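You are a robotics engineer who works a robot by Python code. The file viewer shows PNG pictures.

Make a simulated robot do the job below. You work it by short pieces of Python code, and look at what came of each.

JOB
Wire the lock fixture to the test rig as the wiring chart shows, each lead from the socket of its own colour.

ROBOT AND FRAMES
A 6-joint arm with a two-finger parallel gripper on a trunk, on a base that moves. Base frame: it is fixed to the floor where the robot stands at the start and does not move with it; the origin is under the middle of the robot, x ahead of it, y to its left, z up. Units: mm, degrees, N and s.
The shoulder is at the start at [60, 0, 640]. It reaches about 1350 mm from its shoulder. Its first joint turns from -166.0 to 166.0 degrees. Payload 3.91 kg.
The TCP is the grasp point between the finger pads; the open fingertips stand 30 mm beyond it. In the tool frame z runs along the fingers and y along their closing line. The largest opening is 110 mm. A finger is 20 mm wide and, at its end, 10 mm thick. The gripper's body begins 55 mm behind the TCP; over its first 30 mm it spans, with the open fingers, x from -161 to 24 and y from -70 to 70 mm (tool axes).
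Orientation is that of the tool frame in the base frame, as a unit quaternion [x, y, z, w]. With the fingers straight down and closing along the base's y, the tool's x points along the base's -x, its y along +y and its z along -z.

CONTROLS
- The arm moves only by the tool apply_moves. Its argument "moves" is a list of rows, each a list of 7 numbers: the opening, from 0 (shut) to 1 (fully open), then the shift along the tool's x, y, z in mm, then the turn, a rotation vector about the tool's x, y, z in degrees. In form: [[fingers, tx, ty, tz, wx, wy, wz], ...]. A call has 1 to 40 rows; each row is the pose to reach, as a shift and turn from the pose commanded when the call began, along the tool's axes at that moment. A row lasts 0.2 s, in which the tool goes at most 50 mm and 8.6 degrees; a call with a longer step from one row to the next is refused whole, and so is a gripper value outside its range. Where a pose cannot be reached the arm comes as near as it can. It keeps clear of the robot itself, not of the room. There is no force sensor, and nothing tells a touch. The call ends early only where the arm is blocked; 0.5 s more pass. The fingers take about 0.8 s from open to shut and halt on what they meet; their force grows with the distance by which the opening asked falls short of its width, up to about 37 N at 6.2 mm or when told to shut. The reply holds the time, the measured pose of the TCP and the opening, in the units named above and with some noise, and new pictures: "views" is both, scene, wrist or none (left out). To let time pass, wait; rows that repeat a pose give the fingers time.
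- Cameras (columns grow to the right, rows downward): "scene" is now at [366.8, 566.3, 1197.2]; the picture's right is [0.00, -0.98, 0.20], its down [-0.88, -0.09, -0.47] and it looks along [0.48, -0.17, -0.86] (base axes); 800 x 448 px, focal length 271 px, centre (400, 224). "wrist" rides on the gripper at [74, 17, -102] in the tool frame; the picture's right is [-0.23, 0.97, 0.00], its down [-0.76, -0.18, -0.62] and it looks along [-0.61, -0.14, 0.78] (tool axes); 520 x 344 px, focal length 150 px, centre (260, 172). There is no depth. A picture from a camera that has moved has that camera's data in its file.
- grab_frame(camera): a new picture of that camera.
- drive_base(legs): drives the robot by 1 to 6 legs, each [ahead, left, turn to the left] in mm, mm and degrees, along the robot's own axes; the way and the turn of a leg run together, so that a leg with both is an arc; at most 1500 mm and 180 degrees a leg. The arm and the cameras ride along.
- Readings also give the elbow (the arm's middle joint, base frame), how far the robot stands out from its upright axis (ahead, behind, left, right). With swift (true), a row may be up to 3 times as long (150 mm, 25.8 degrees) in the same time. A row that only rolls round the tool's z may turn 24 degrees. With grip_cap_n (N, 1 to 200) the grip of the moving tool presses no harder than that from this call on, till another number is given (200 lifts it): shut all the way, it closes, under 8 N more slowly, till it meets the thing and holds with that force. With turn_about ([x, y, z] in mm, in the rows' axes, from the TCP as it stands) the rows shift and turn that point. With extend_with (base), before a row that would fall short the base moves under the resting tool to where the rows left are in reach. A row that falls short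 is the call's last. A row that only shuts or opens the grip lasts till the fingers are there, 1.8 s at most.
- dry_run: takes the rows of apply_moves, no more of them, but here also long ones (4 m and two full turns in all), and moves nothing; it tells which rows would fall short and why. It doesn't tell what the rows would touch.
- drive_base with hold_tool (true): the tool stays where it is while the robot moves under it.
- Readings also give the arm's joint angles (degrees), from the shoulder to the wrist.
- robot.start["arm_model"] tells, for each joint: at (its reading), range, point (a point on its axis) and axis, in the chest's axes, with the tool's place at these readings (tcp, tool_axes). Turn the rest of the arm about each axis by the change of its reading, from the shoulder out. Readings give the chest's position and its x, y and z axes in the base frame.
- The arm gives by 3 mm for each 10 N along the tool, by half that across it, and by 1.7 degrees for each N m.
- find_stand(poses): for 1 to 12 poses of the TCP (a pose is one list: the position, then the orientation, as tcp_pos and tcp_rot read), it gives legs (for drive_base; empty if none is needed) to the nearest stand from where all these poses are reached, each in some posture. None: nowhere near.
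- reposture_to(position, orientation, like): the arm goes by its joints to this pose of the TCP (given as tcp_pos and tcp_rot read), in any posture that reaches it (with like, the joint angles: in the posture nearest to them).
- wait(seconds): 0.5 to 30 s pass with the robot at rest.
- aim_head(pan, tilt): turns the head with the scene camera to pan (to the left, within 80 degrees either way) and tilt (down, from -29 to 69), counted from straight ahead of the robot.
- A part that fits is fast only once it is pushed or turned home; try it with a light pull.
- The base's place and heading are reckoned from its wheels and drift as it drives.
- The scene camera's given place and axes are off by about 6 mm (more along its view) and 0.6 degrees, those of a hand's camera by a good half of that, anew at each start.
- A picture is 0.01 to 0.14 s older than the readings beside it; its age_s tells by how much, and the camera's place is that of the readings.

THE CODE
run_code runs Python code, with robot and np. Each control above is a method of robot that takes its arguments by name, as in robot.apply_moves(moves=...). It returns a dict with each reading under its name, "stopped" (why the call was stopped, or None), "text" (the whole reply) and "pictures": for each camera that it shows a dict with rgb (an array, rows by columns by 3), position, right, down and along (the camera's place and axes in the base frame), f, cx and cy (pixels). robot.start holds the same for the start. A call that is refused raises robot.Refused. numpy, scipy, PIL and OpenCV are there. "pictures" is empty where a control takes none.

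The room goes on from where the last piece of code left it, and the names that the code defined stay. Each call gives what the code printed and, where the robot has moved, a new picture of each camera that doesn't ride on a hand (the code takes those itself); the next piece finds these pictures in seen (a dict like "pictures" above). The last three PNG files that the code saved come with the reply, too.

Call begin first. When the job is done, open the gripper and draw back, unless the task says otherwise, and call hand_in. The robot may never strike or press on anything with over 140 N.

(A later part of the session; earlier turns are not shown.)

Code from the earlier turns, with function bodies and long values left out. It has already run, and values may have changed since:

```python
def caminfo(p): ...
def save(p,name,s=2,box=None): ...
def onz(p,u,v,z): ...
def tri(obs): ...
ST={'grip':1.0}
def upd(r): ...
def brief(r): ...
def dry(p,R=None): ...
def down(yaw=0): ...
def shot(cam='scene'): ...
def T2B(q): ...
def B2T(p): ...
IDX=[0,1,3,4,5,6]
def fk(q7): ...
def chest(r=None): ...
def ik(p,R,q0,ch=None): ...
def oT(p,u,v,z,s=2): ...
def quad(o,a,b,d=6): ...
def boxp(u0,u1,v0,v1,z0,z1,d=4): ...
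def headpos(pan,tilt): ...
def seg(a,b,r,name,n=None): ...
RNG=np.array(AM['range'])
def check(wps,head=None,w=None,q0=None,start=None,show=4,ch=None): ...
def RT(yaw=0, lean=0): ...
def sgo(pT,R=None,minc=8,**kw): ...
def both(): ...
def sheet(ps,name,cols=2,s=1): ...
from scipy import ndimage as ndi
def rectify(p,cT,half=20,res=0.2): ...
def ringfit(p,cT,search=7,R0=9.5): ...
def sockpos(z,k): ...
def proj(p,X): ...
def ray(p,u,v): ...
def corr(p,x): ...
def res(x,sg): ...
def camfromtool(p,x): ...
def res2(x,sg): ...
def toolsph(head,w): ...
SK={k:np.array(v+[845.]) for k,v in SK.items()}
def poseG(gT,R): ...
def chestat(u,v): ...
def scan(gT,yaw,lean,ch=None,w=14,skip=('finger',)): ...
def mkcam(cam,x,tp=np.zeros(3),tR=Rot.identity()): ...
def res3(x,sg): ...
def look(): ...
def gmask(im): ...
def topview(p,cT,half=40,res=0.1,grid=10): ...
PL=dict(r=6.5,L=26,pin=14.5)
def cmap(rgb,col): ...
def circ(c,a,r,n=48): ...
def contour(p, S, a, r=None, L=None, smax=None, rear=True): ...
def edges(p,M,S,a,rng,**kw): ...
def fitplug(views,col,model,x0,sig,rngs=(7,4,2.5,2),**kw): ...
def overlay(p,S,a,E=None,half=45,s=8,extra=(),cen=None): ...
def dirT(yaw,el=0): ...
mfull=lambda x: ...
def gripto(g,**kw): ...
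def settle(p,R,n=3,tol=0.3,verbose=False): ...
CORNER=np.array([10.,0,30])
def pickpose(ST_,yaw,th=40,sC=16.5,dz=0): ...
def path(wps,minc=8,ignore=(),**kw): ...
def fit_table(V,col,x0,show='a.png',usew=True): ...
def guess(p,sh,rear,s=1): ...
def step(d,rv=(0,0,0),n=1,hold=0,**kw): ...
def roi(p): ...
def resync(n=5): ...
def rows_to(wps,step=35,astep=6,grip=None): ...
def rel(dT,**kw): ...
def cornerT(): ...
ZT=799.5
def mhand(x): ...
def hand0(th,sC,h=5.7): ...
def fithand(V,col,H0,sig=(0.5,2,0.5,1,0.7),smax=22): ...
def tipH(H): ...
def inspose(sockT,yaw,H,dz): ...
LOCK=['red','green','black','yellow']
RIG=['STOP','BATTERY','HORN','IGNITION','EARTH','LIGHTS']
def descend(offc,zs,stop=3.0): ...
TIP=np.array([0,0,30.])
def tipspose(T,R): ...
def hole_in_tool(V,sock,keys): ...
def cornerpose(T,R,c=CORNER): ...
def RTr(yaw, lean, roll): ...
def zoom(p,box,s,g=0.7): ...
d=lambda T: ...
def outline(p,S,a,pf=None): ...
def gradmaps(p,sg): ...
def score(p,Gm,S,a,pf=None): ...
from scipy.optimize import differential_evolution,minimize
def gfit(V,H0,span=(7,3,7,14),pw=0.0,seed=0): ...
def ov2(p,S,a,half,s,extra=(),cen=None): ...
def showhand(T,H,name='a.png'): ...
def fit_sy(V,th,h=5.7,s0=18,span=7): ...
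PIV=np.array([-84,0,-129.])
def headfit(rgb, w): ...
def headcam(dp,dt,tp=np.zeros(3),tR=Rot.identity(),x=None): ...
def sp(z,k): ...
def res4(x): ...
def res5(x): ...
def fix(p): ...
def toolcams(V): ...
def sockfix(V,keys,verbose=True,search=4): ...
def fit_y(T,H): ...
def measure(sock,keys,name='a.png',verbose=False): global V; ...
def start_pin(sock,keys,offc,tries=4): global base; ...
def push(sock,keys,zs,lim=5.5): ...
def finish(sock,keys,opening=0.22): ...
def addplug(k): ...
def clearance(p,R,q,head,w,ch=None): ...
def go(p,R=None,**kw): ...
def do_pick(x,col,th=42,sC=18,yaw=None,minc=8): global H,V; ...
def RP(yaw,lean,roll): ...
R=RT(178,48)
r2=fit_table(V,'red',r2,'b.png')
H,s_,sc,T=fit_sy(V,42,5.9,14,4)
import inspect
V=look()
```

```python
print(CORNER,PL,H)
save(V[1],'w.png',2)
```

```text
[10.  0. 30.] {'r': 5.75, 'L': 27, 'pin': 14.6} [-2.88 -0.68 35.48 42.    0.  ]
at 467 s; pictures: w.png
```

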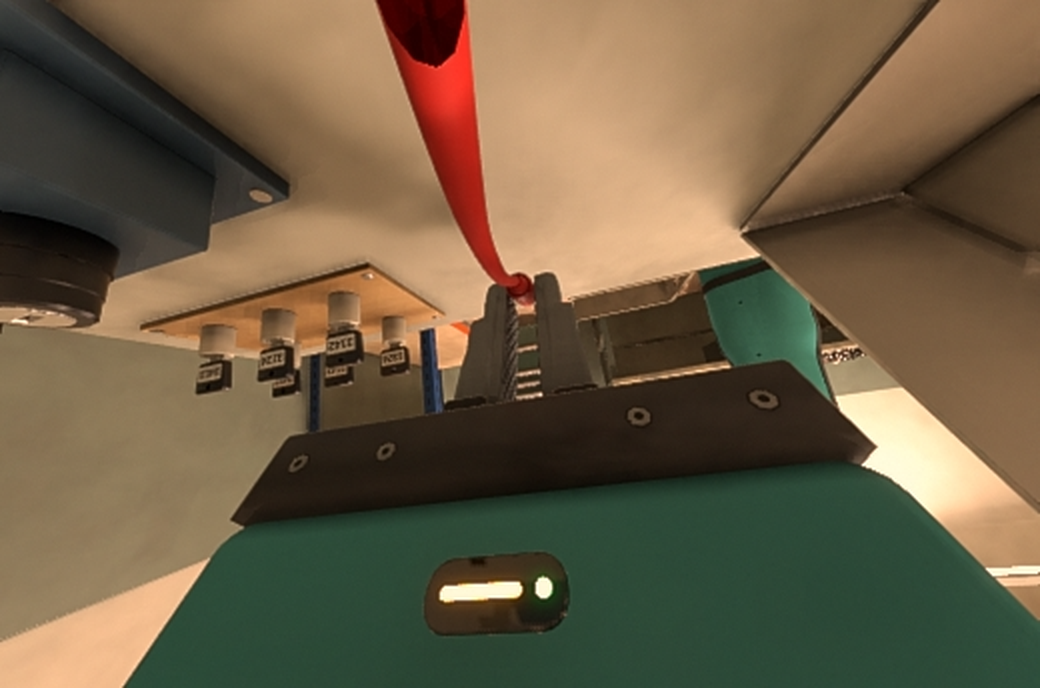

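```python
H=np.array([-2.4,-0.67,35.8,38,0])
print(TIP)
wps=[tipspose([560,600,880],RT(178,25)),tipspose([620,590,880],RT(180,5)),tipspose([670,583,860],RT(180,0))]
path(wps,step=20)
V=look(); save(V[1],'w.png',2)
```

```text
[ 0.  0. 30.]
qend [ -28.   -3.  113.   -0.   70. -152.] margin 20 [('finger/lockbox', 42), ('fore/chart', 42), ('body/chart', 47), ('finger/table', 57)]
at 472 s; pictures: scene, w.png
```

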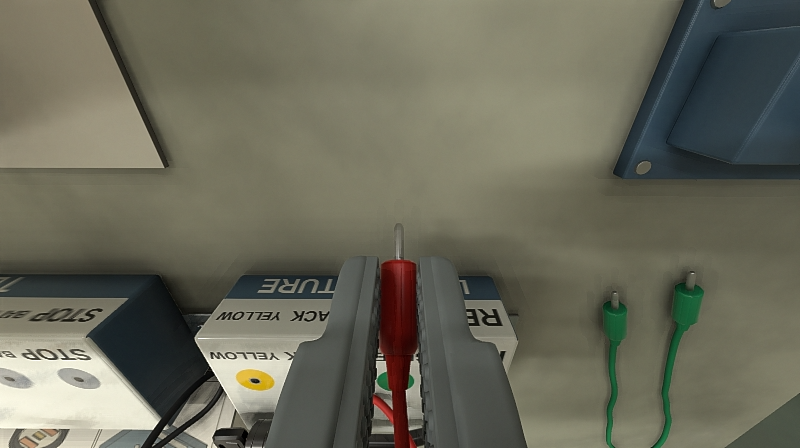

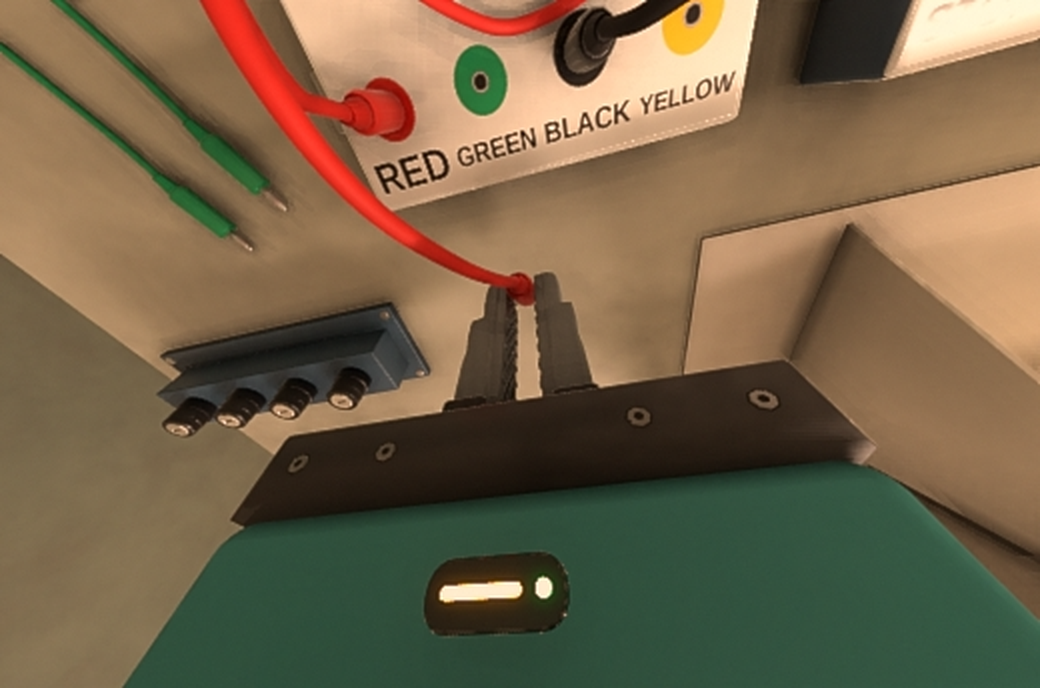

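```python
for px,z in [((243,275.5),ZT),((490,276),ZT),((195,337),844.5),((517,341),844.5)]:
    print(px,oT(V[0],px[0],px[1],z))
print(sockfix(V,LOCK,True))
path([tipspose([685,581,828],RT(180,0))],step=8)
V=look(); sheet([zoom(V[0],(250,180,550,448),3),zoom(V[1],(160,60,360,240),4.4)],'a.png')
```

```text
(243, 275.5) [638.36 457.27 799.5 ]
(490, 276) [638.22 513.88 799.5 ]
(195, 337) [637.34 491.32 844.5 ]
(517, 341) [637.69 541.18 844.5 ]
   scene green [0.98 1.07] r 9.56 inl 0.67
   scene yellow [1.76 0.05] r 9.66 inl 1.00
   wrist red [-0.25  0.72] r 9.51 inl 0.77
   wrist green [-0.2   0.53] r 9.51 inl 1.00
   wrist black [-0.09  0.36] r 9.54 inl 0.74
  fix [ 0.23 -0.58 -0.6   0.3   0.04 -0.12 -0.14 -0.05] n 5 rms 0.35688341648235156
(array([ 0.23, -0.58, -0.6 ,  0.3 ,  0.04, -0.12]), (2, 3))
qend [ -27.   -1.  114.   -0.   67. -153.] margin 19 [('finger/lockbox', 23), ('fore/chart', 25), ('finger/table', 28), ('body/plug_black', 50)]
at 473 s; pictures: scene, a.png
```

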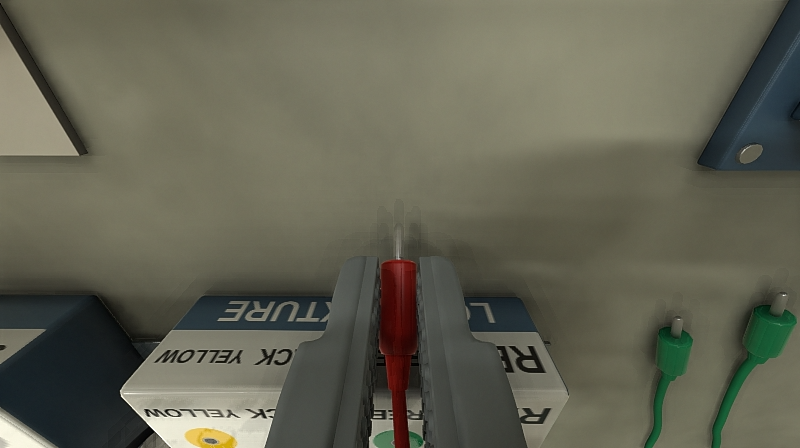

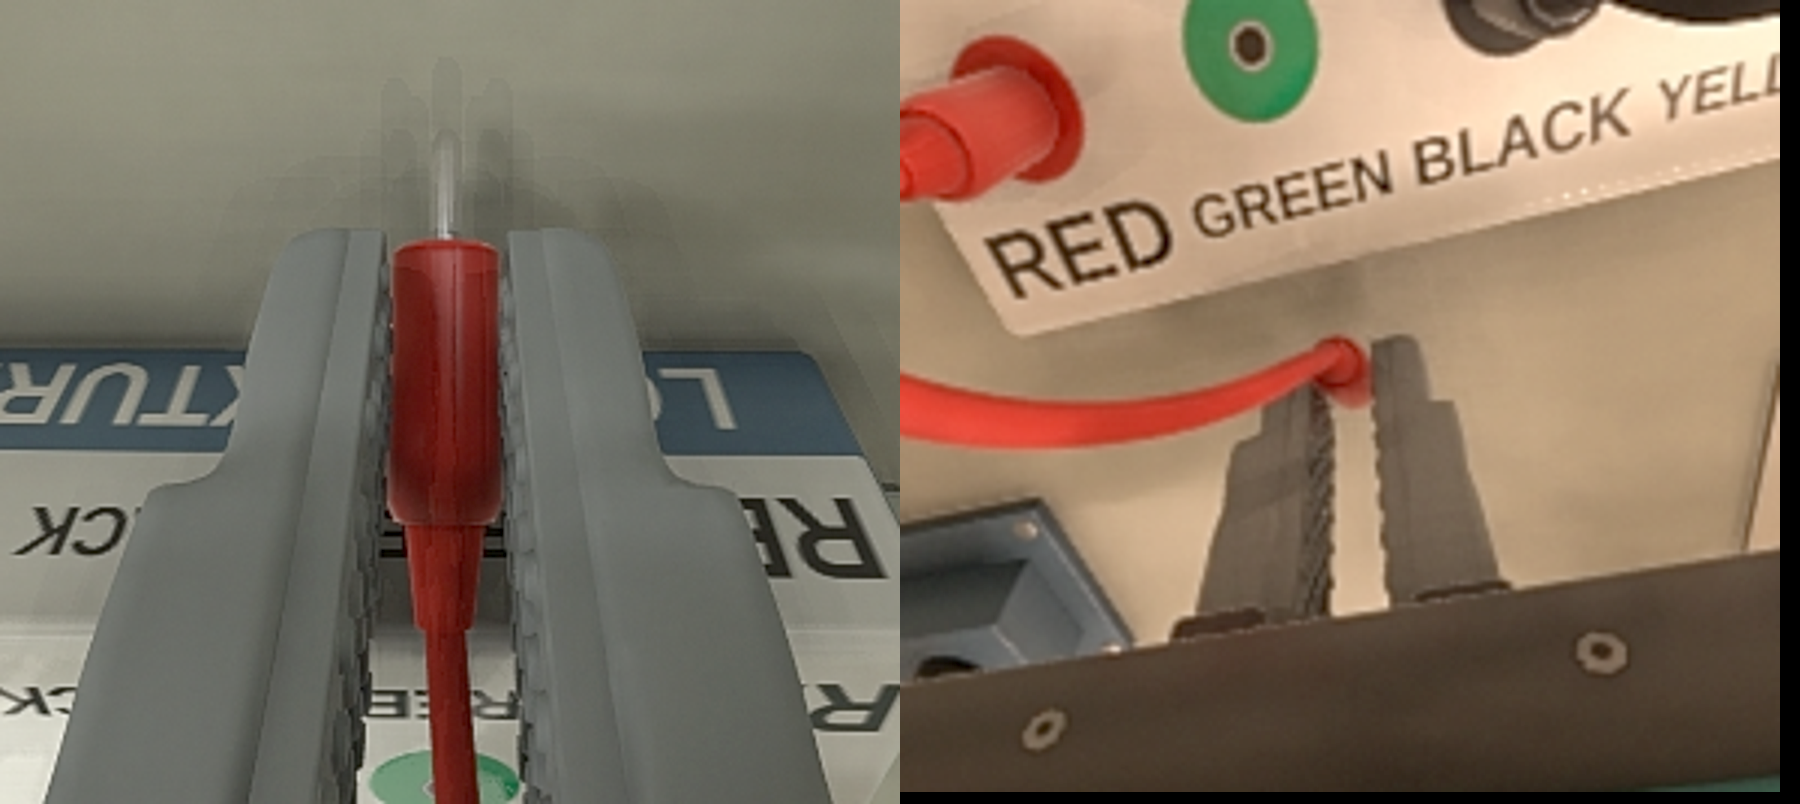

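```python
for px,z in [((203,295.5),ZT),((520,296),ZT),((121,392),844.5),((567,396),844.5)]:
    print(px,oT(V[0],px[0],px[1],z,1))
check([tipspose([707,581,828],RT(180,0))])
gripto(0.0,grip_cap_n=6); print(ST['w'])
ims=[]
for u in (697,701):
    path([tipspose([u,581,828],RT(180,0))],ignore=(('finger','lockbox'),('finger','table')),step=3,blend=0)
    V=look(); print(u,ST['err'],ST['w'])
    ims+= [zoom(V[0],(300,180,500,448),2.5),zoom(V[1],(210,90,310,190),6.7)]
sheet(ims,'a.png',cols=4)
```

```text
(203, 295.5) [719.1  488.11 799.5 ]
(520, 296) [717.33 637.61 799.5 ]
(121, 392) [717.23 490.77 844.5 ]
(567, 396) [715.9  635.68 844.5 ]
qend [ -26.    1.    0.  112.   -0.   67. -154.] jointmargin 18 idx 6 jump 2 [('finger/lockbox', 1), ('fore/chart', 23), ('finger/table', 28), ('finger/plug_black', 32)]
11.4
qend [ -26.    0.  113.   -0.   67. -154.] margin 18 [('fore/chart', 24), ('finger/plug_black', 41), ('finger/plug_red', 41), ('body/plug_black', 42)]
697 [-0.39 -0.66 -0.4 ] 11.4
qend [ -26.    0.  112.   -0.   67. -154.] margin 18 [('fore/chart', 24), ('finger/plug_black', 37), ('finger/plug_red', 38), ('body/plug_black', 39)]
701 [-2.24  0.37 -1.  ] 11.5
at 478 s; pictures: scene
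```

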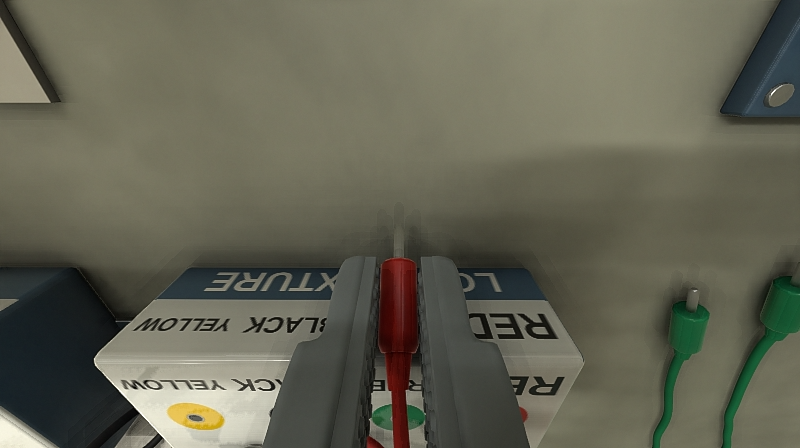

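```python
ims=[]
for u in (703.5,705.5):
    go(*tipspose([u,581,828],RT(180,0)),step=2,blend=0)
    V=look(); print(u,ST['err'],ST['w'])
    ims+= [zoom(V[0],(340,200,460,420),3),zoom(V[1],(230,110,300,180),8)]
sheet(ims,'a1.png',cols=4,s=0.8)
```

```text
703.5 [-2.6   0.49  0.3 ] 11.3
705.5 [-0.16  0.51 -1.7 ] 11.1
at 480 s; pictures: scene, a1.png
```

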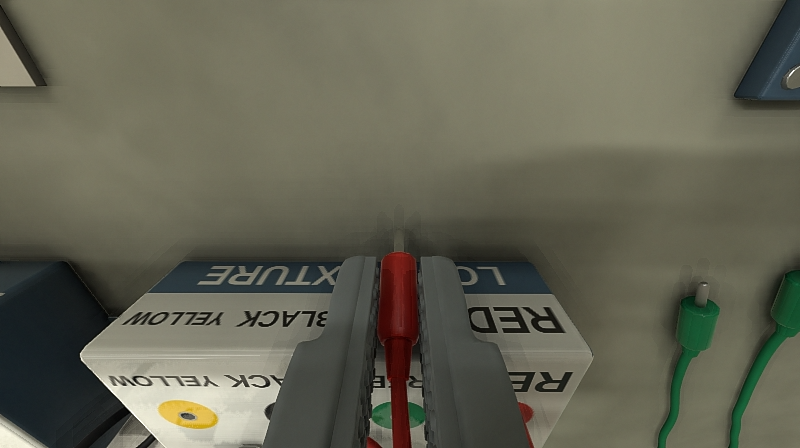

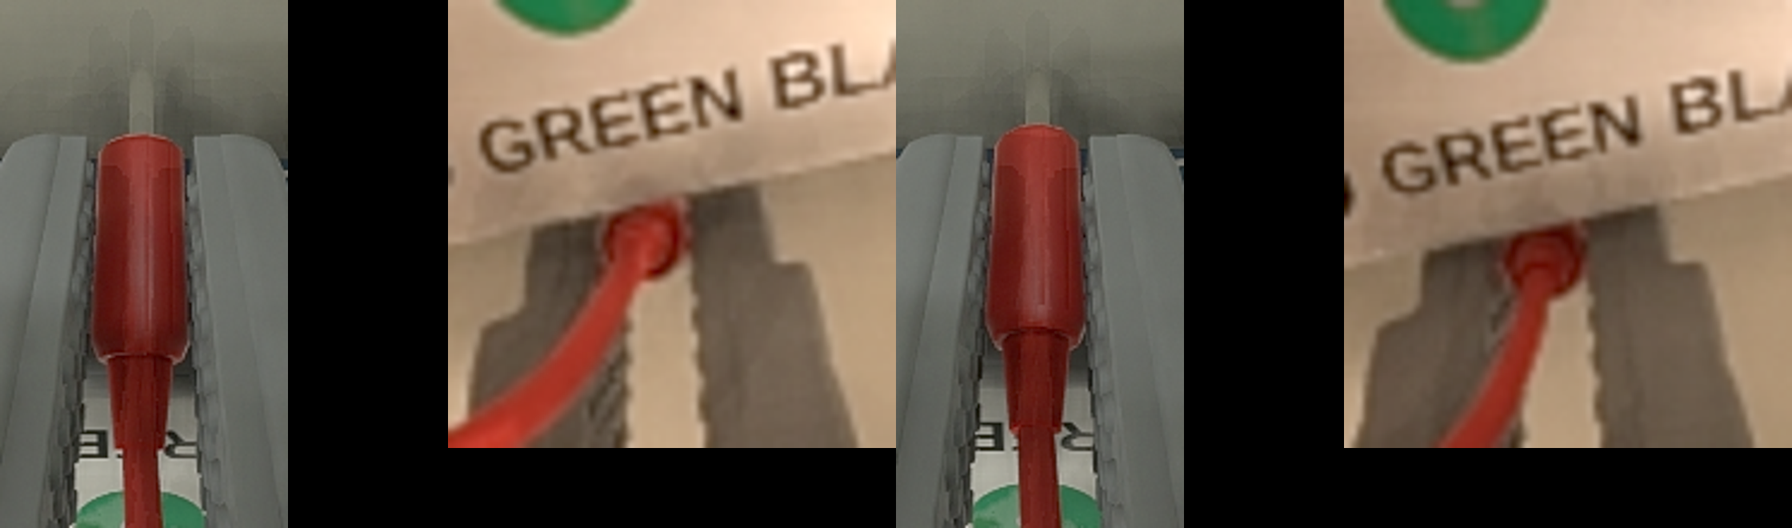

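```python
go(*tipspose([707.2,581,828],RT(180,0)),step=2,blend=0); print(ST['err'])
robot.wait(seconds=0.5)
gripto(0.0,grip_cap_n=200); print(ST['w'])
go(*tipspose([690,581,835],RT(180,0)),step=4,blend=0)
go(*tipspose([685,581,865],RT(180,0)),step=10,blend=0)
V=look(); print(ST['w'])
sheet([zoom(V[0],(320,200,480,448),3.5),zoom(V[1],(220,100,310,190),9.6)],'a2.png',cols=2)
```

```text
[-1.3   0.94 -1.  ]
10.7
10.7
at 485 s; pictures: scene, a2.png
```

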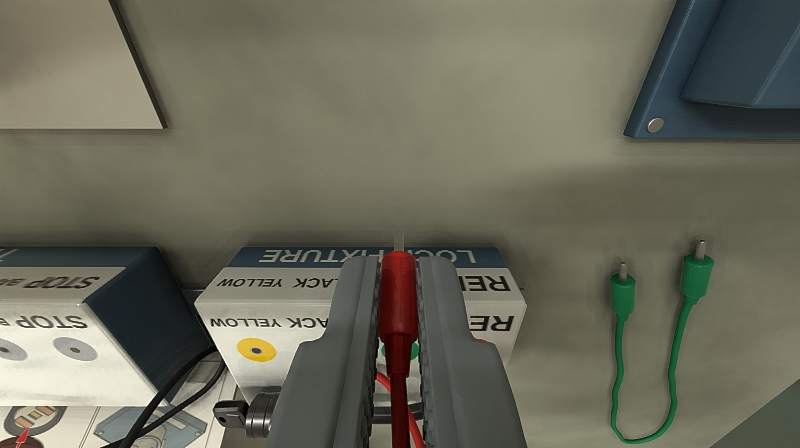

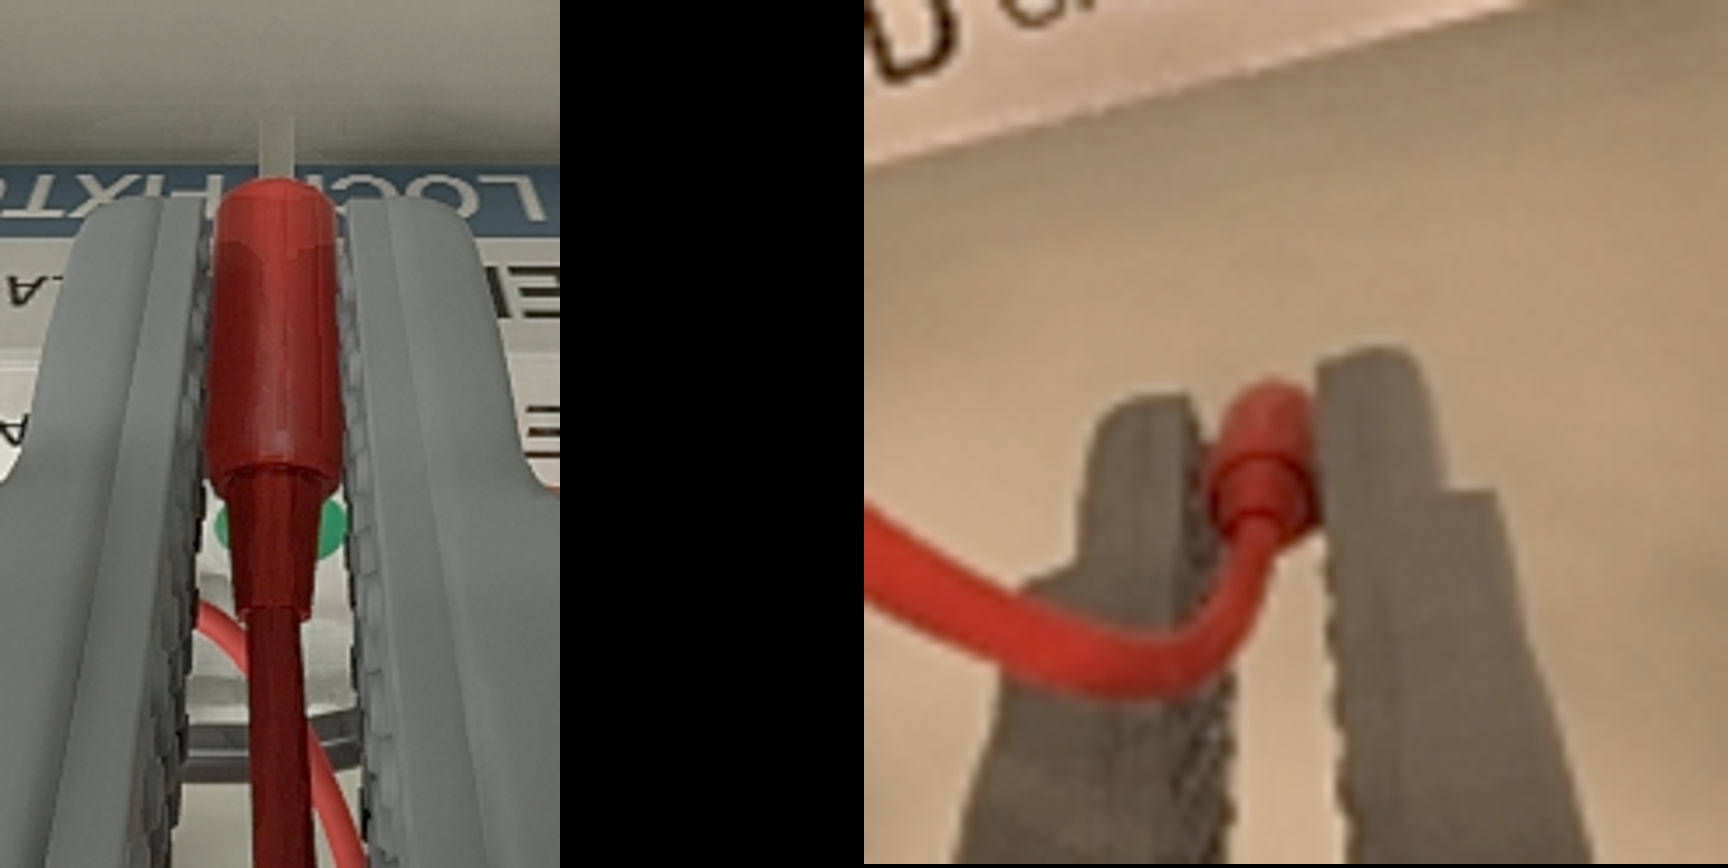

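```python
T=toolcams(V); G0=gradmaps(T[0],0.9); G1=gradmaps(T[1],0.7)
def fit2(T,G0,G1,th,x0):
    def c(z):
        S,a,_=mhand([z[0],z[1],z[2],th,0]); return -score(T[0],G0,S,a)-score(T[1],G1,S,a)
    L=[(c((x,x0[1],z)),x,x0[1],z) for x in np.arange(x0[0]-5,x0[0]+5,0.75) for z in np.arange(x0[2]-4,x0[2]+4,0.75)]
    b=np.array(min(L)[1:]); f=minimize(c,b,method='Nelder-Mead',options=dict(xatol=.02,fatol=1e-3,initial_simplex=b+np.vstack([np.zeros(3),0.4*np.eye(3)])))
    S,a,_=mhand([*f.x,th,0])
    return f.x,-f.fun,score(T[0],G0,S,a),score(T[1],G1,S,a)
res=[]
for th in range(0,30,3):
    r=fit2(T,G0,G1,th,[0,-0.5,38]); print(th,r); res.append((r[1],th,r[0]))
b=max(res,key=lambda x:x[0]); H=np.r_[b[2],b[1],0]; showhand(T,H,'a3.png')
```

```text
0 (array([ 3.38, -0.48, 41.8 ]), np.float64(41.05400664269746), np.float64(26.110293667296467), np.float64(14.94371297540099))
3 (array([ 2.7 , -0.5 , 40.68]), np.float64(42.47830489255226), np.float64(27.635852277403966), np.float64(14.842452615148293))
6 (array([ 1.93, -0.56, 40.01]), np.float64(42.81406844186602), np.float64(28.084338108988707), np.float64(14.729730332877313))
9 (array([-0.37, -0.52, 36.97]), np.float64(44.436503792266876), np.float64(29.783741565581344), np.float64(14.652762226685528))
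12 (array([-0.17, -0.56, 37.88]), np.float64(46.739828876536805), np.float64(30.632446950039377), np.float64(16.10738192649743))
15 (array([-1.24, -0.57, 37.92]), np.float64(46.83424083374683), np.float64(29.347109079307096), np.float64(17.487131754439737))
18 (array([-2.23, -0.57, 38.23]), np.float64(45.64277474498562), np.float64(27.86415587576063), np.float64(17.778618869224992))
21 (array([-3.02, -0.58, 38.17]), np.float64(44.42708705841971), np.float64(27.0195645496342), np.float64(17.407522508785508))
24 (array([-1.69, -0.58, 38.48]), np.float64(43.06953388069049), np.float64(27.661900690202703), np.float64(15.40763319048779))
27 (array([-2.72, -0.58, 38.48]), np.float64(41.077518265439785), np.float64(27.18504274408658), np.float64(13.892475521353203))
at 485 s; pictures: a3.png
```

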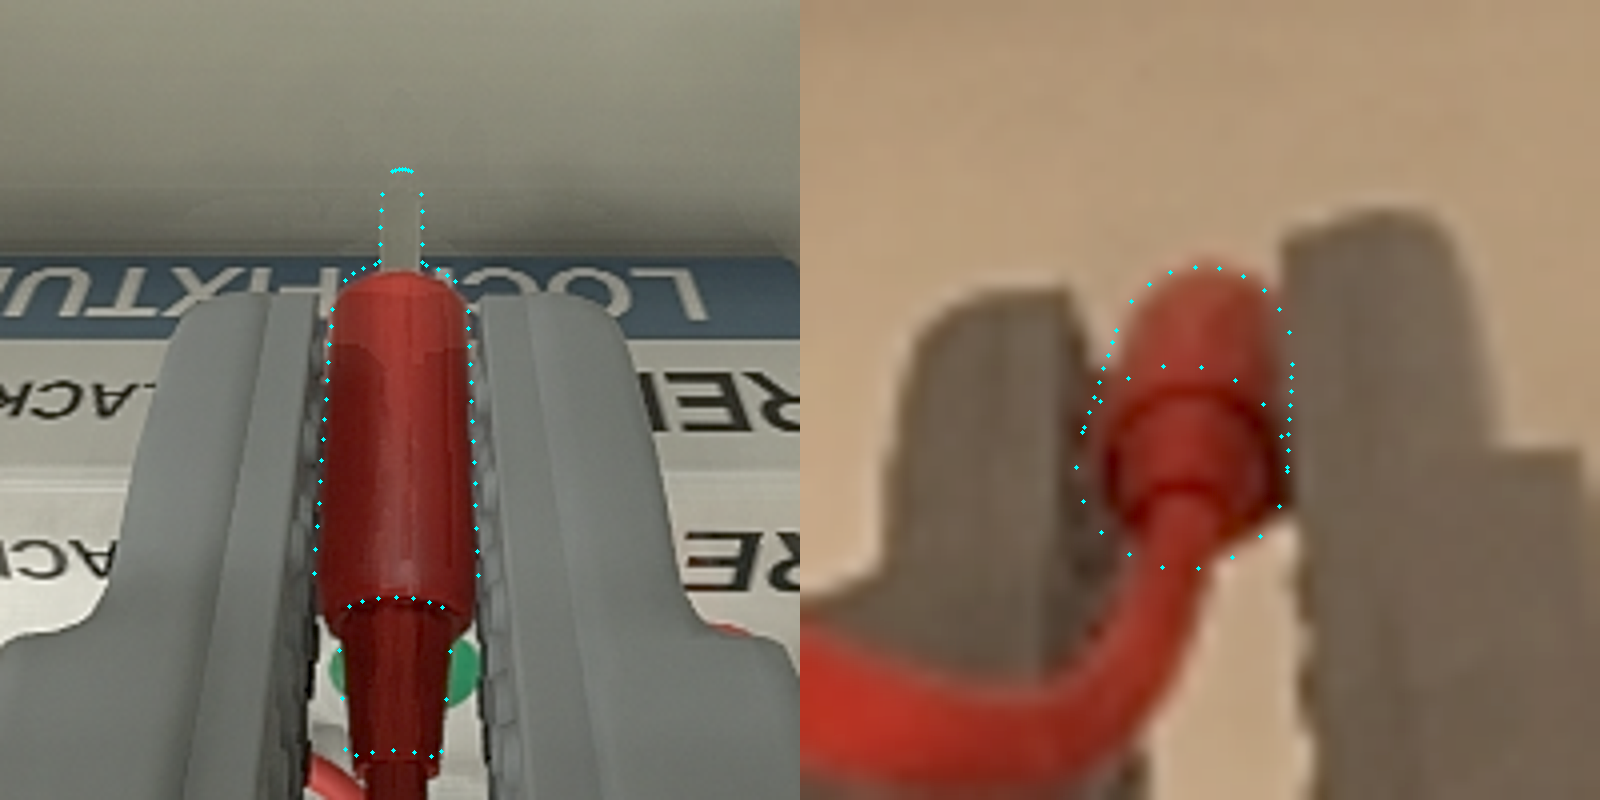

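```python
for th in (11,12,13,14):
    r=fit2(T,G0,G1,th,[0,-0.5,38]); print(th,r)
    if th==13: H=np.r_[r[0],th,0]
showhand(T,H,'a3.png')
def scanins(k,yaw,H,dz=-14.5,ch=None):
    p,R=inspose(SK[k],yaw,H,dz)
    c=B2T((ch or chest())[0]); g=SK[k]; j1=-np.degrees(np.arctan2(g[1]-c[1],g[0]-c[0])); j6=(-j1-yaw+180)%360-180
    q,e=ik(p,R,[j1,5,0,100,0,70,j6],ch); q[[4,6]]=(q[[4,6]]+180)%360-180
    m=np.minimum(q-RNG[:,0],RNG[:,1]-q)[IDX].min() if e<2 else -99
    ws=sorted([(k,v) for k,v in clearance(p,R,q,(0,30),24,ch).items() if k[0]!='finger'],key=lambda x:x[1])
    print(k,yaw,'q%s m%.0f '%(np.round(q[IDX]).astype(int).tolist(),m)+' '.join('%s/%s %d'%(a,b,v) for (a,b),v in ws[:4]))
for yaw in range(-120,200,20): scanins('BATTERY',yaw,H)
```

```text
11 (array([ 0.24, -0.58, 38.05]), np.float64(46.32729321579256), np.float64(31.138269112326597), np.float64(15.189024103465961))
12 (array([-0.17, -0.56, 37.88]), np.float64(46.739828876536805), np.float64(30.632446950039377), np.float64(16.10738192649743))
13 (array([-0.56, -0.55, 37.86]), np.float64(46.991684155874886), np.float64(30.063759851688847), np.float64(16.92792430418604))
14 (array([-1.03, -0.59, 37.98]), np.float64(46.983557056729566), np.float64(29.557671887339094), np.float64(17.425885169390476))
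BATTERY -120 q[-1, -4, 115, 12, 63, 116] m32 body/chart -4 fore/chart 4 head/plug_IGNITION 22 wrist/chart 28
BATTERY -100 q[0, -2, 113, 14, 67, 95] m34 body/chart -4 fore/chart 11 head/plug_IGNITION 18 wrist/chart 38
BATTERY -80 q[0, 0, 111, 13, 72, 76] m36 body/chart 13 fore/chart 17 head/plug_IGNITION 18 wrist/chart 46
BATTERY -60 q[-1, 2, 109, 12, 76, 57] m38 fore/chart 22 head/plug_IGNITION 22 body/chart 27 head/ign 39
BATTERY -40 q[-2, 3, 108, 9, 79, 39] m36 head/ign 22 fore/chart 28 head/plug_IGNITION 38 wcam/chart 39
BATTERY -20 q[-3, 4, 107, 5, 82, 22] m33 head/ign 13 headpivot/ign 26 fore/chart 30 wcam/chart 32
BATTERY 0 q[-5, 4, 106, 1, 83, 5] m32 head/ign 16 headpivot/ign 20 wcam/chart 30 fore/chart 30
BATTERY 20 q[-7, 4, 106, -3, 82, -12] m33 head/ign 13 headpivot/ign 27 wcam/chart 29 fore/chart 30
BATTERY 40 q[-8, 3, 107, -7, 81, -30] m34 head/ign 22 fore/chart 28 wcam/chart 28 head/lock 31
BATTERY 60 q[-10, 2, 108, -10, 78, -47] m37 body/chart 20 fore/chart 22 head/lock 26 wcam/chart 34
BATTERY 80 q[-10, 1, 110, -13, 74, -65] m37 body/chart 4 fore/chart 17 head/lock 28 wrist/chart 42
BATTERY 100 q[-11, -1, 112, -14, 70, -84] m35 body/chart -3 fore/chart 11 head/lock 27 wrist/chart 33
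BATTERY 120 q[-10, -3, 114, -14, 65, -104] m33 body/chart -8 fore/chart 4 wrist/chart 23 head/chart 42
BATTERY 140 q[-9, -4, 115, -11, 61, -126] m32 body/chart -6 fore/chart 0 head/chart 13 wrist/chart 15
BATTERY 160 q[-8, -5, 117, -7, 58, -149] m23 head/chart -11 body/chart -5 fore/chart -4 wrist/chart 10
BATTERY 180 q[-6, -6, 117, -2, 56, -173] m-1 head/chart -9 headpivot/chart -6 fore/chart -5 body/chart -5
at 485 s; pictures: a3.png
```

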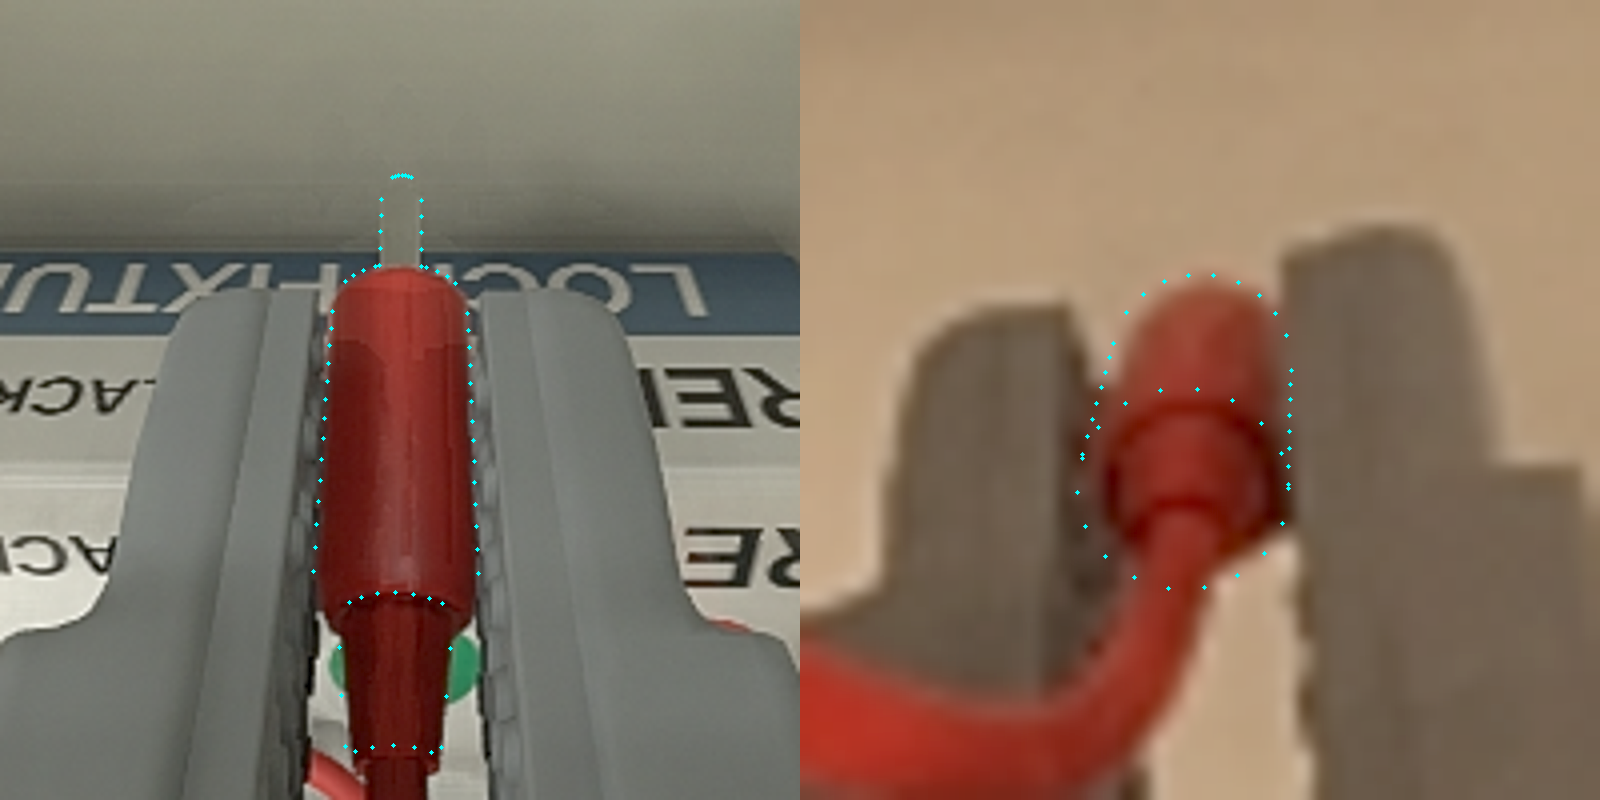

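```python
wps=[tipspose([700,581,950],RT(180,0)),tipspose([730,560,965],RT(120,-4)),tipspose([750,500,965],RT(60,-10)),tipspose([752,450,950],RT(50,-13))]
check(wps+[inspose(SK['BATTERY'],50,H,40)],show=6)
path(wps,step=20)
V=look(); save(V[1],'w.png',2)
```

```text
qend [ -9.   2.   0. 103.  -9.  85. -39.] jointmargin 18 idx 6 jump 7 [('body/chart', 49), ('finger/chart', 49), ('finger/plug_black', 51), ('finger/plug_red', 52), ('finger/lockbox', 53), ('head/ign', 59)]
qend [-15.   3.  98.  -7.  90. -34.] margin 18 [('finger/plug_black', 51), ('finger/plug_red', 52), ('finger/lockbox', 53), ('body/chart', 59)]
at 493 s; pictures: scene, w.png
```

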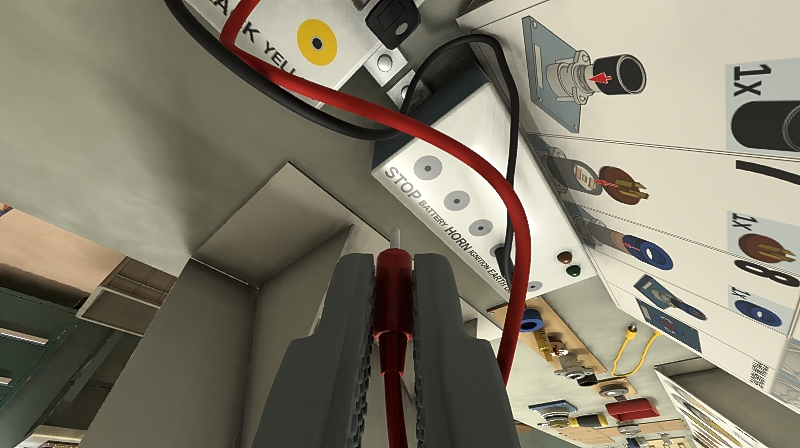

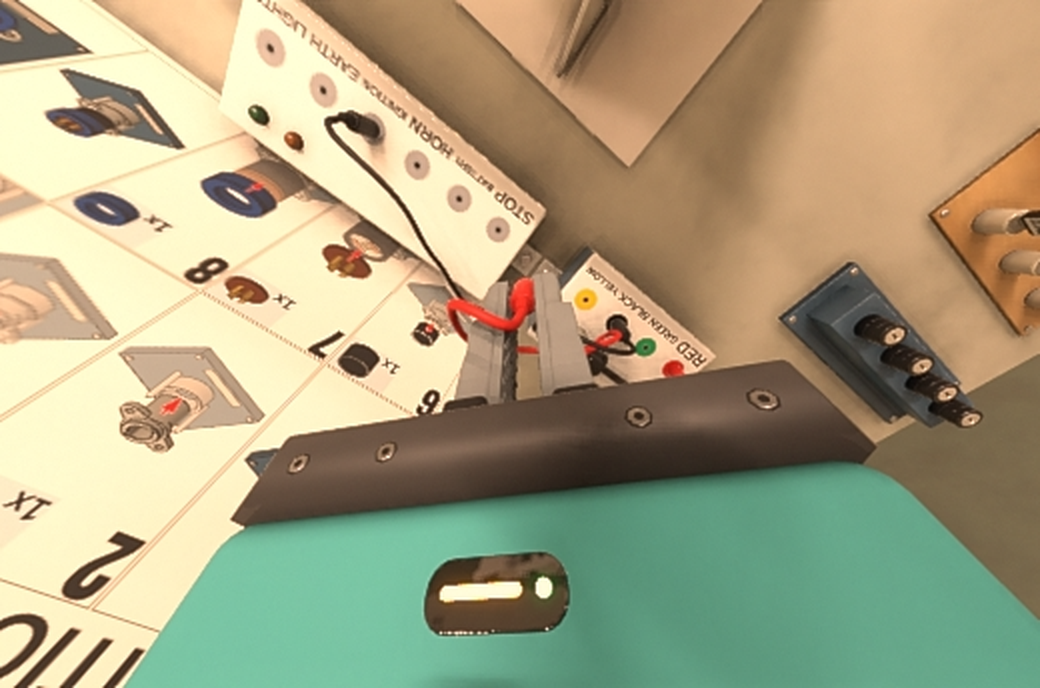

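```python
path([inspose(SK['BATTERY'],50,H,45),inspose(SK['BATTERY'],50,H,12)],step=10)
off,offc=measure('BATTERY',RIG,'a4.png',True)
```

```text
qend [ -9.   2. 105.  -9.  82. -39.] margin 26 [('finger/rig', 32), ('body/chart', 34), ('fore/chart', 43), ('head/ign', 45)]
   scene STOP [0.24 0.94] r 9.66 inl 0.79
   scene HORN [0.27 0.45] r 9.61 inl 0.70
   scene EARTH [0.16 0.07] r 9.63 inl 0.67
   wrist BATTERY [1.04 0.29] r 9.48 inl 0.61
   wrist HORN [1.06 0.25] r 9.42 inl 1.00
   wrist IGNITION [1.12 0.35] r 9.50 inl 0.73
   wrist EARTH [1.05 0.41] r 9.38 inl 1.00
   wrist LIGHTS [1.04 0.7 ] r 9.28 inl 0.94
  fix [-0.9  -0.49 -0.24 -0.06  0.   -0.07  0.17 -0.04] n 8 rms 0.8454747271508207
tip-hole [-0.49  0.63 11.83] cmd [-0.75  0.46 11.81] axis [ 0. -0. -1.] rings (3, 5) y 0.30 hd [-0.06  0.22]
at 497 s; pictures: scene, a4.png
```

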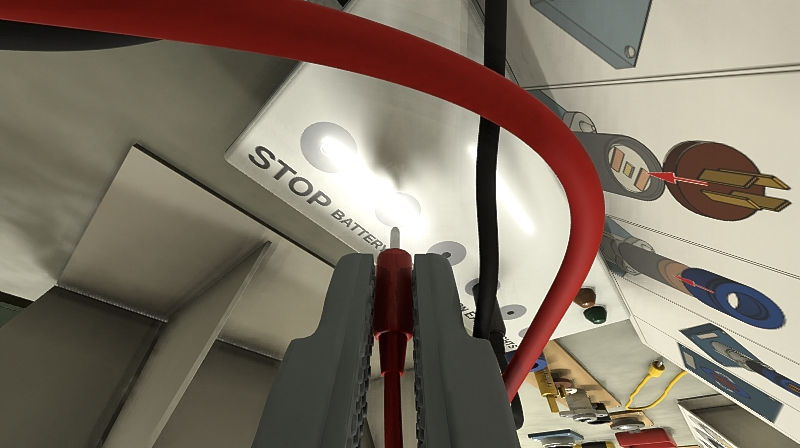

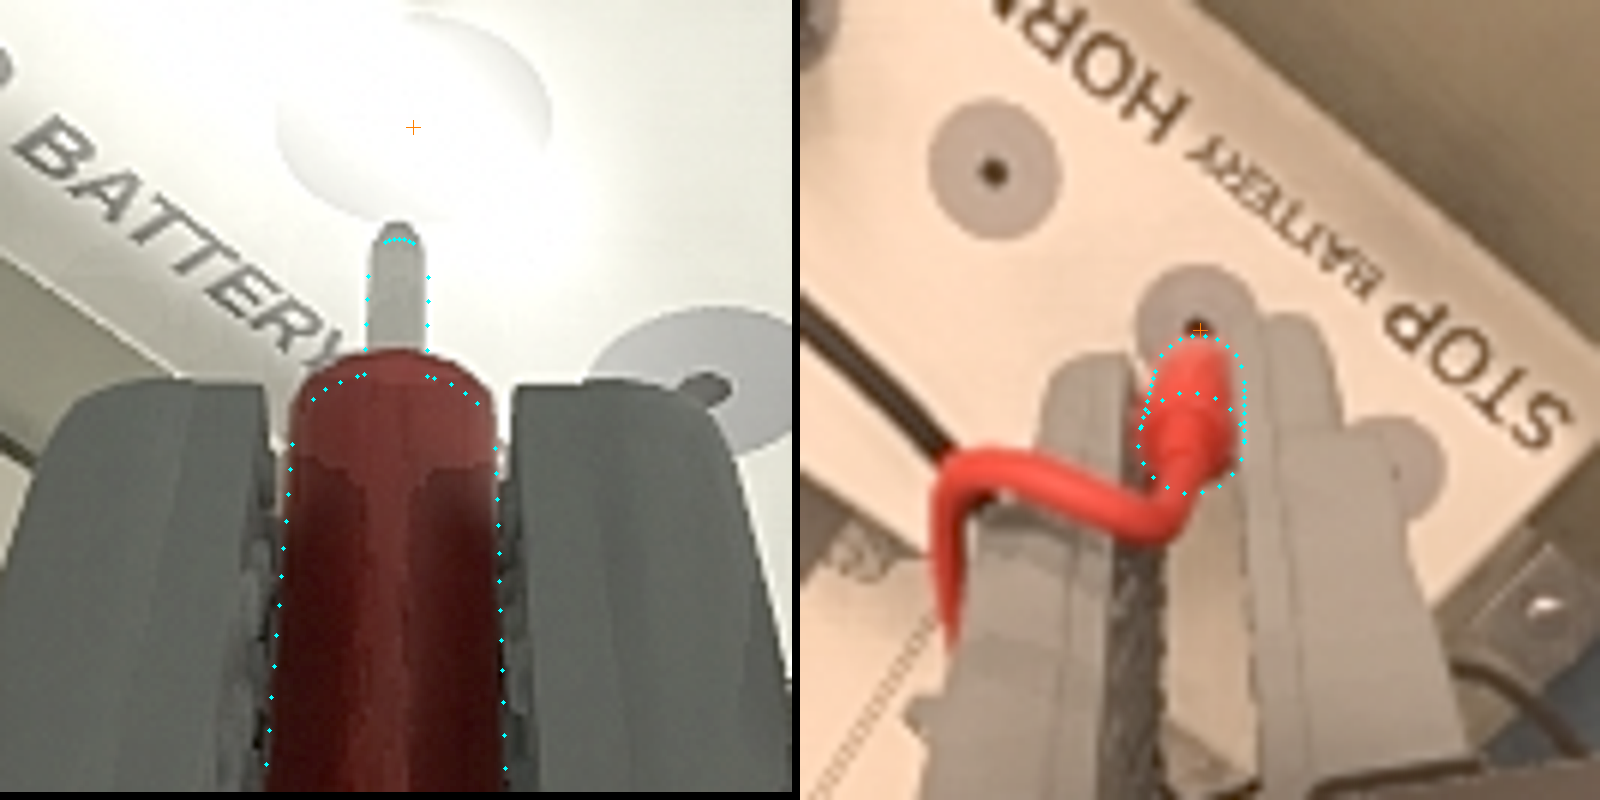

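```python
V=look(); print(V[0]['hd'])
T=toolcams(V); G0=gradmaps(T[0],0.9); G1=gradmaps(T[1],0.7)
for th in (7,9,11,13,15):
    r=fit2(T,G0,G1,th,[0,-0.5,38]); print(th,r,tipH(np.r_[r[0],th,0]))
    if th==11: H2=np.r_[r[0],th,0]
print(tipH(H))
showhand(T,H2,'a3.png')
```

```text
[-0.23  0.26]
7 (array([ 4.43, -1.08, 33.99]), np.float64(35.6194651506773), np.float64(19.326675340035486), np.float64(16.292789810641814)) [ 2.65 -1.08 48.48]
9 (array([-0.47,  0.68, 37.31]), np.float64(39.643236204251714), np.float64(27.650042944560333), np.float64(11.993193259691383)) [-2.76  0.68 51.73]
11 (array([-1.62,  0.65, 38.01]), np.float64(47.173092678458175), np.float64(35.34521795346085), np.float64(11.827874724997326)) [-4.4   0.65 52.35]
13 (array([-1.32,  0.6 , 38.16]), np.float64(50.05063082318532), np.float64(36.04387230078429), np.float64(14.006758522401036)) [-4.61  0.6  52.39]
15 (array([-1.27,  0.69, 38.59]), np.float64(52.3243655597759), np.float64(37.39508225023054), np.float64(14.929283309545365)) [-5.05  0.69 52.69]
[-3.85 -0.55 52.08]
at 498 s; pictures: scene, a3.png
```

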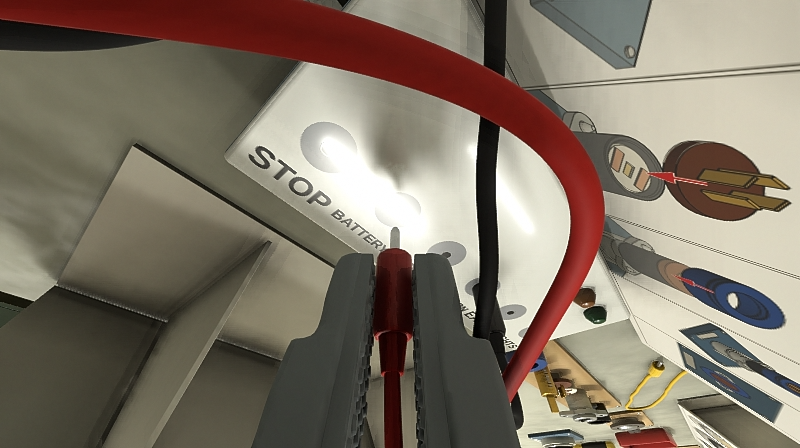

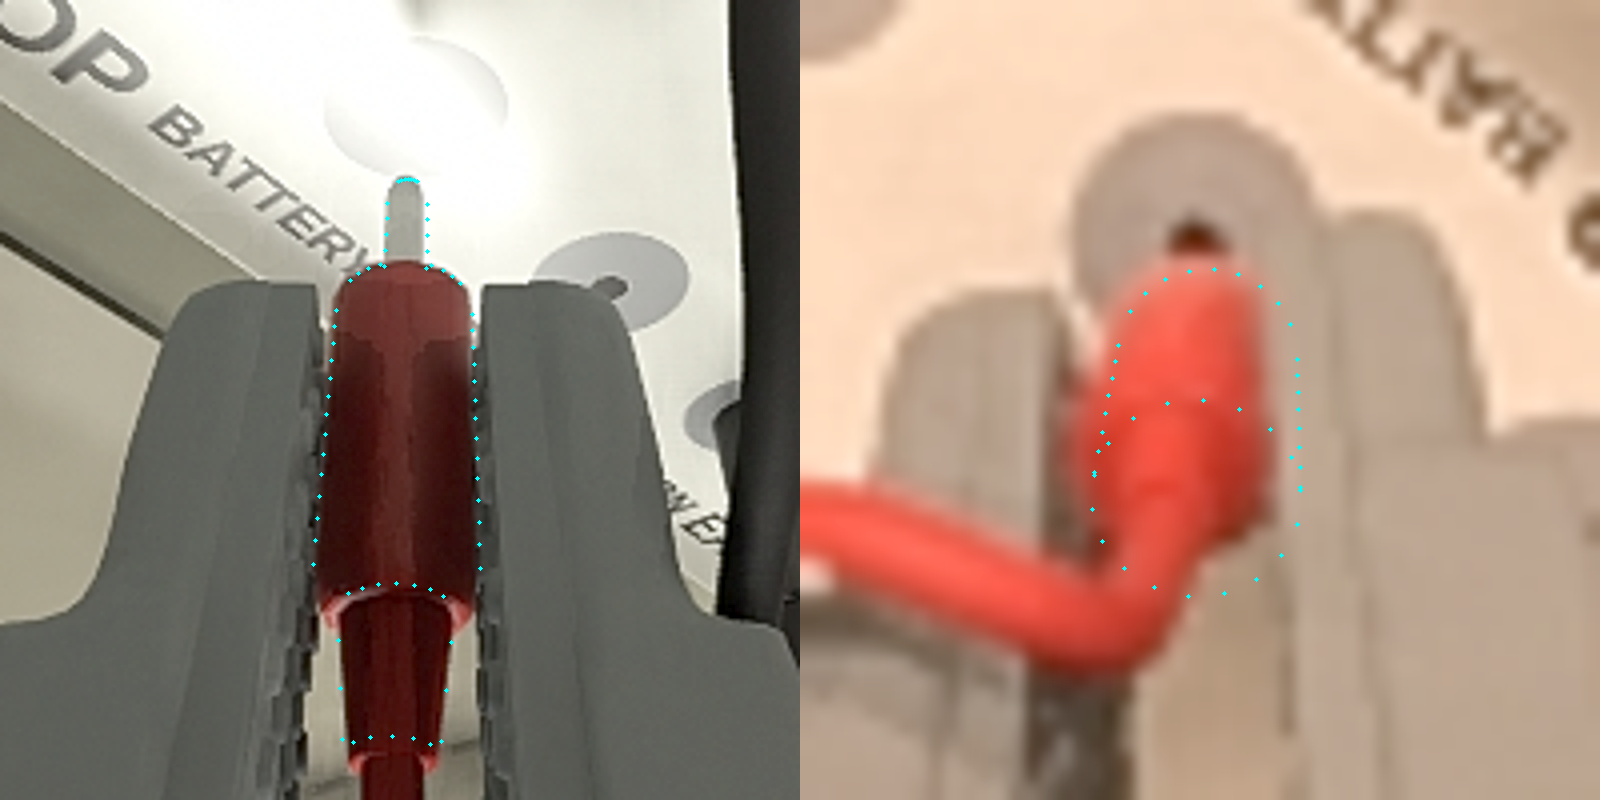

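```python
print(ST['r']['head pan, tilt']); print(headfit(V[0]['rgb'],ST['w']))
r=robot.grab_frame(camera='scene'); print(r['text'])
```

```text
[0.0, 30.0]
(np.float64(-0.24999999999999944), np.float64(0.4000000000000009), np.float64(-0.40000000000000036))
taken
at 498 s; pictures: none, as the robot has not moved
```

```python
src=inspect.getsource(headfit)
def headfit(rgb,w):
    im=np.log(rgb[235:330].astype(np.float32)+25); gx=np.dstack([ndi.gaussian_filter(im[...,c],.8,order=(0,1)) for c in range(3)]); gy=np.dstack([ndi.gaussian_filter(im[...,c],.8,order=(1,0)) for c in range(3)])
    GX=np.linalg.norm(gx,axis=2); GY=np.linalg.norm(gy,axis=2)
    def sc(dp,dt,hw):
        q=headcam(dp,dt); A=[];B=[]
        for s in(-1,1):
            A+=[[-9.3,s*(hw+y),30] for y in np.linspace(1,6,6)]
            B+=[[-9.5,s*(hw+0.35),z] for z in np.linspace(29,10,10)]+[[-9.5,s*(hw+3.6),z] for z in np.linspace(29,10,10)]
        a=proj(q,A)-.5;b=proj(q,B)-.5
        return np.sqrt(ndi.map_coordinates(GY,[a[:,1]-235,a[:,0]],order=1)).sum(),np.sqrt(ndi.map_coordinates(GX,[b[:,1]-235,b[:,0]],order=1)).sum()
    dts=np.arange(-1.2,1.21,.04); dt=dts[np.argmax([sc(0,t,w/2+.5)[0] for t in dts])]
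    L=[(sc(p,dt,hw)[1],p,hw) for p in np.arange(-2.5,2.51,.05) for hw in w/2+np.arange(-.4,1.3,.2)]
    return max(L)[1],dt,max(L)[2]-w/2
print(headfit(V[0]['rgb'],ST['w']))
off,offc=measure('BATTERY',RIG,'a4.png',True)
print(PIV)
```

```text
(np.float64(-2.3500000000000005), np.float64(0.40000000000000147), np.float64(1.2000000000000002))
   wrist BATTERY [1.05 0.33] r 9.51 inl 0.61
   wrist HORN [1.06 0.25] r 9.41 inl 1.00
   wrist IGNITION [1.12 0.34] r 9.51 inl 0.73
   wrist EARTH [1.04 0.38] r 9.37 inl 1.00
   wrist LIGHTS [1.02 0.65] r 9.26 inl 0.92
  fix [-1.11 -0.11  0.3  -0.09  0.   -0.01  0.    0.  ] n 5 rms 0.2611335491168984
tip-hole [-0.97  1.2  12.47] cmd [-1.23  1.02 12.42] axis [ 0. -0. -1.] rings (0, 5) y 0.65 hd [-1.8   0.26]
[ -84.    0. -129.]
at 498 s; pictures: scene, a4.png
```

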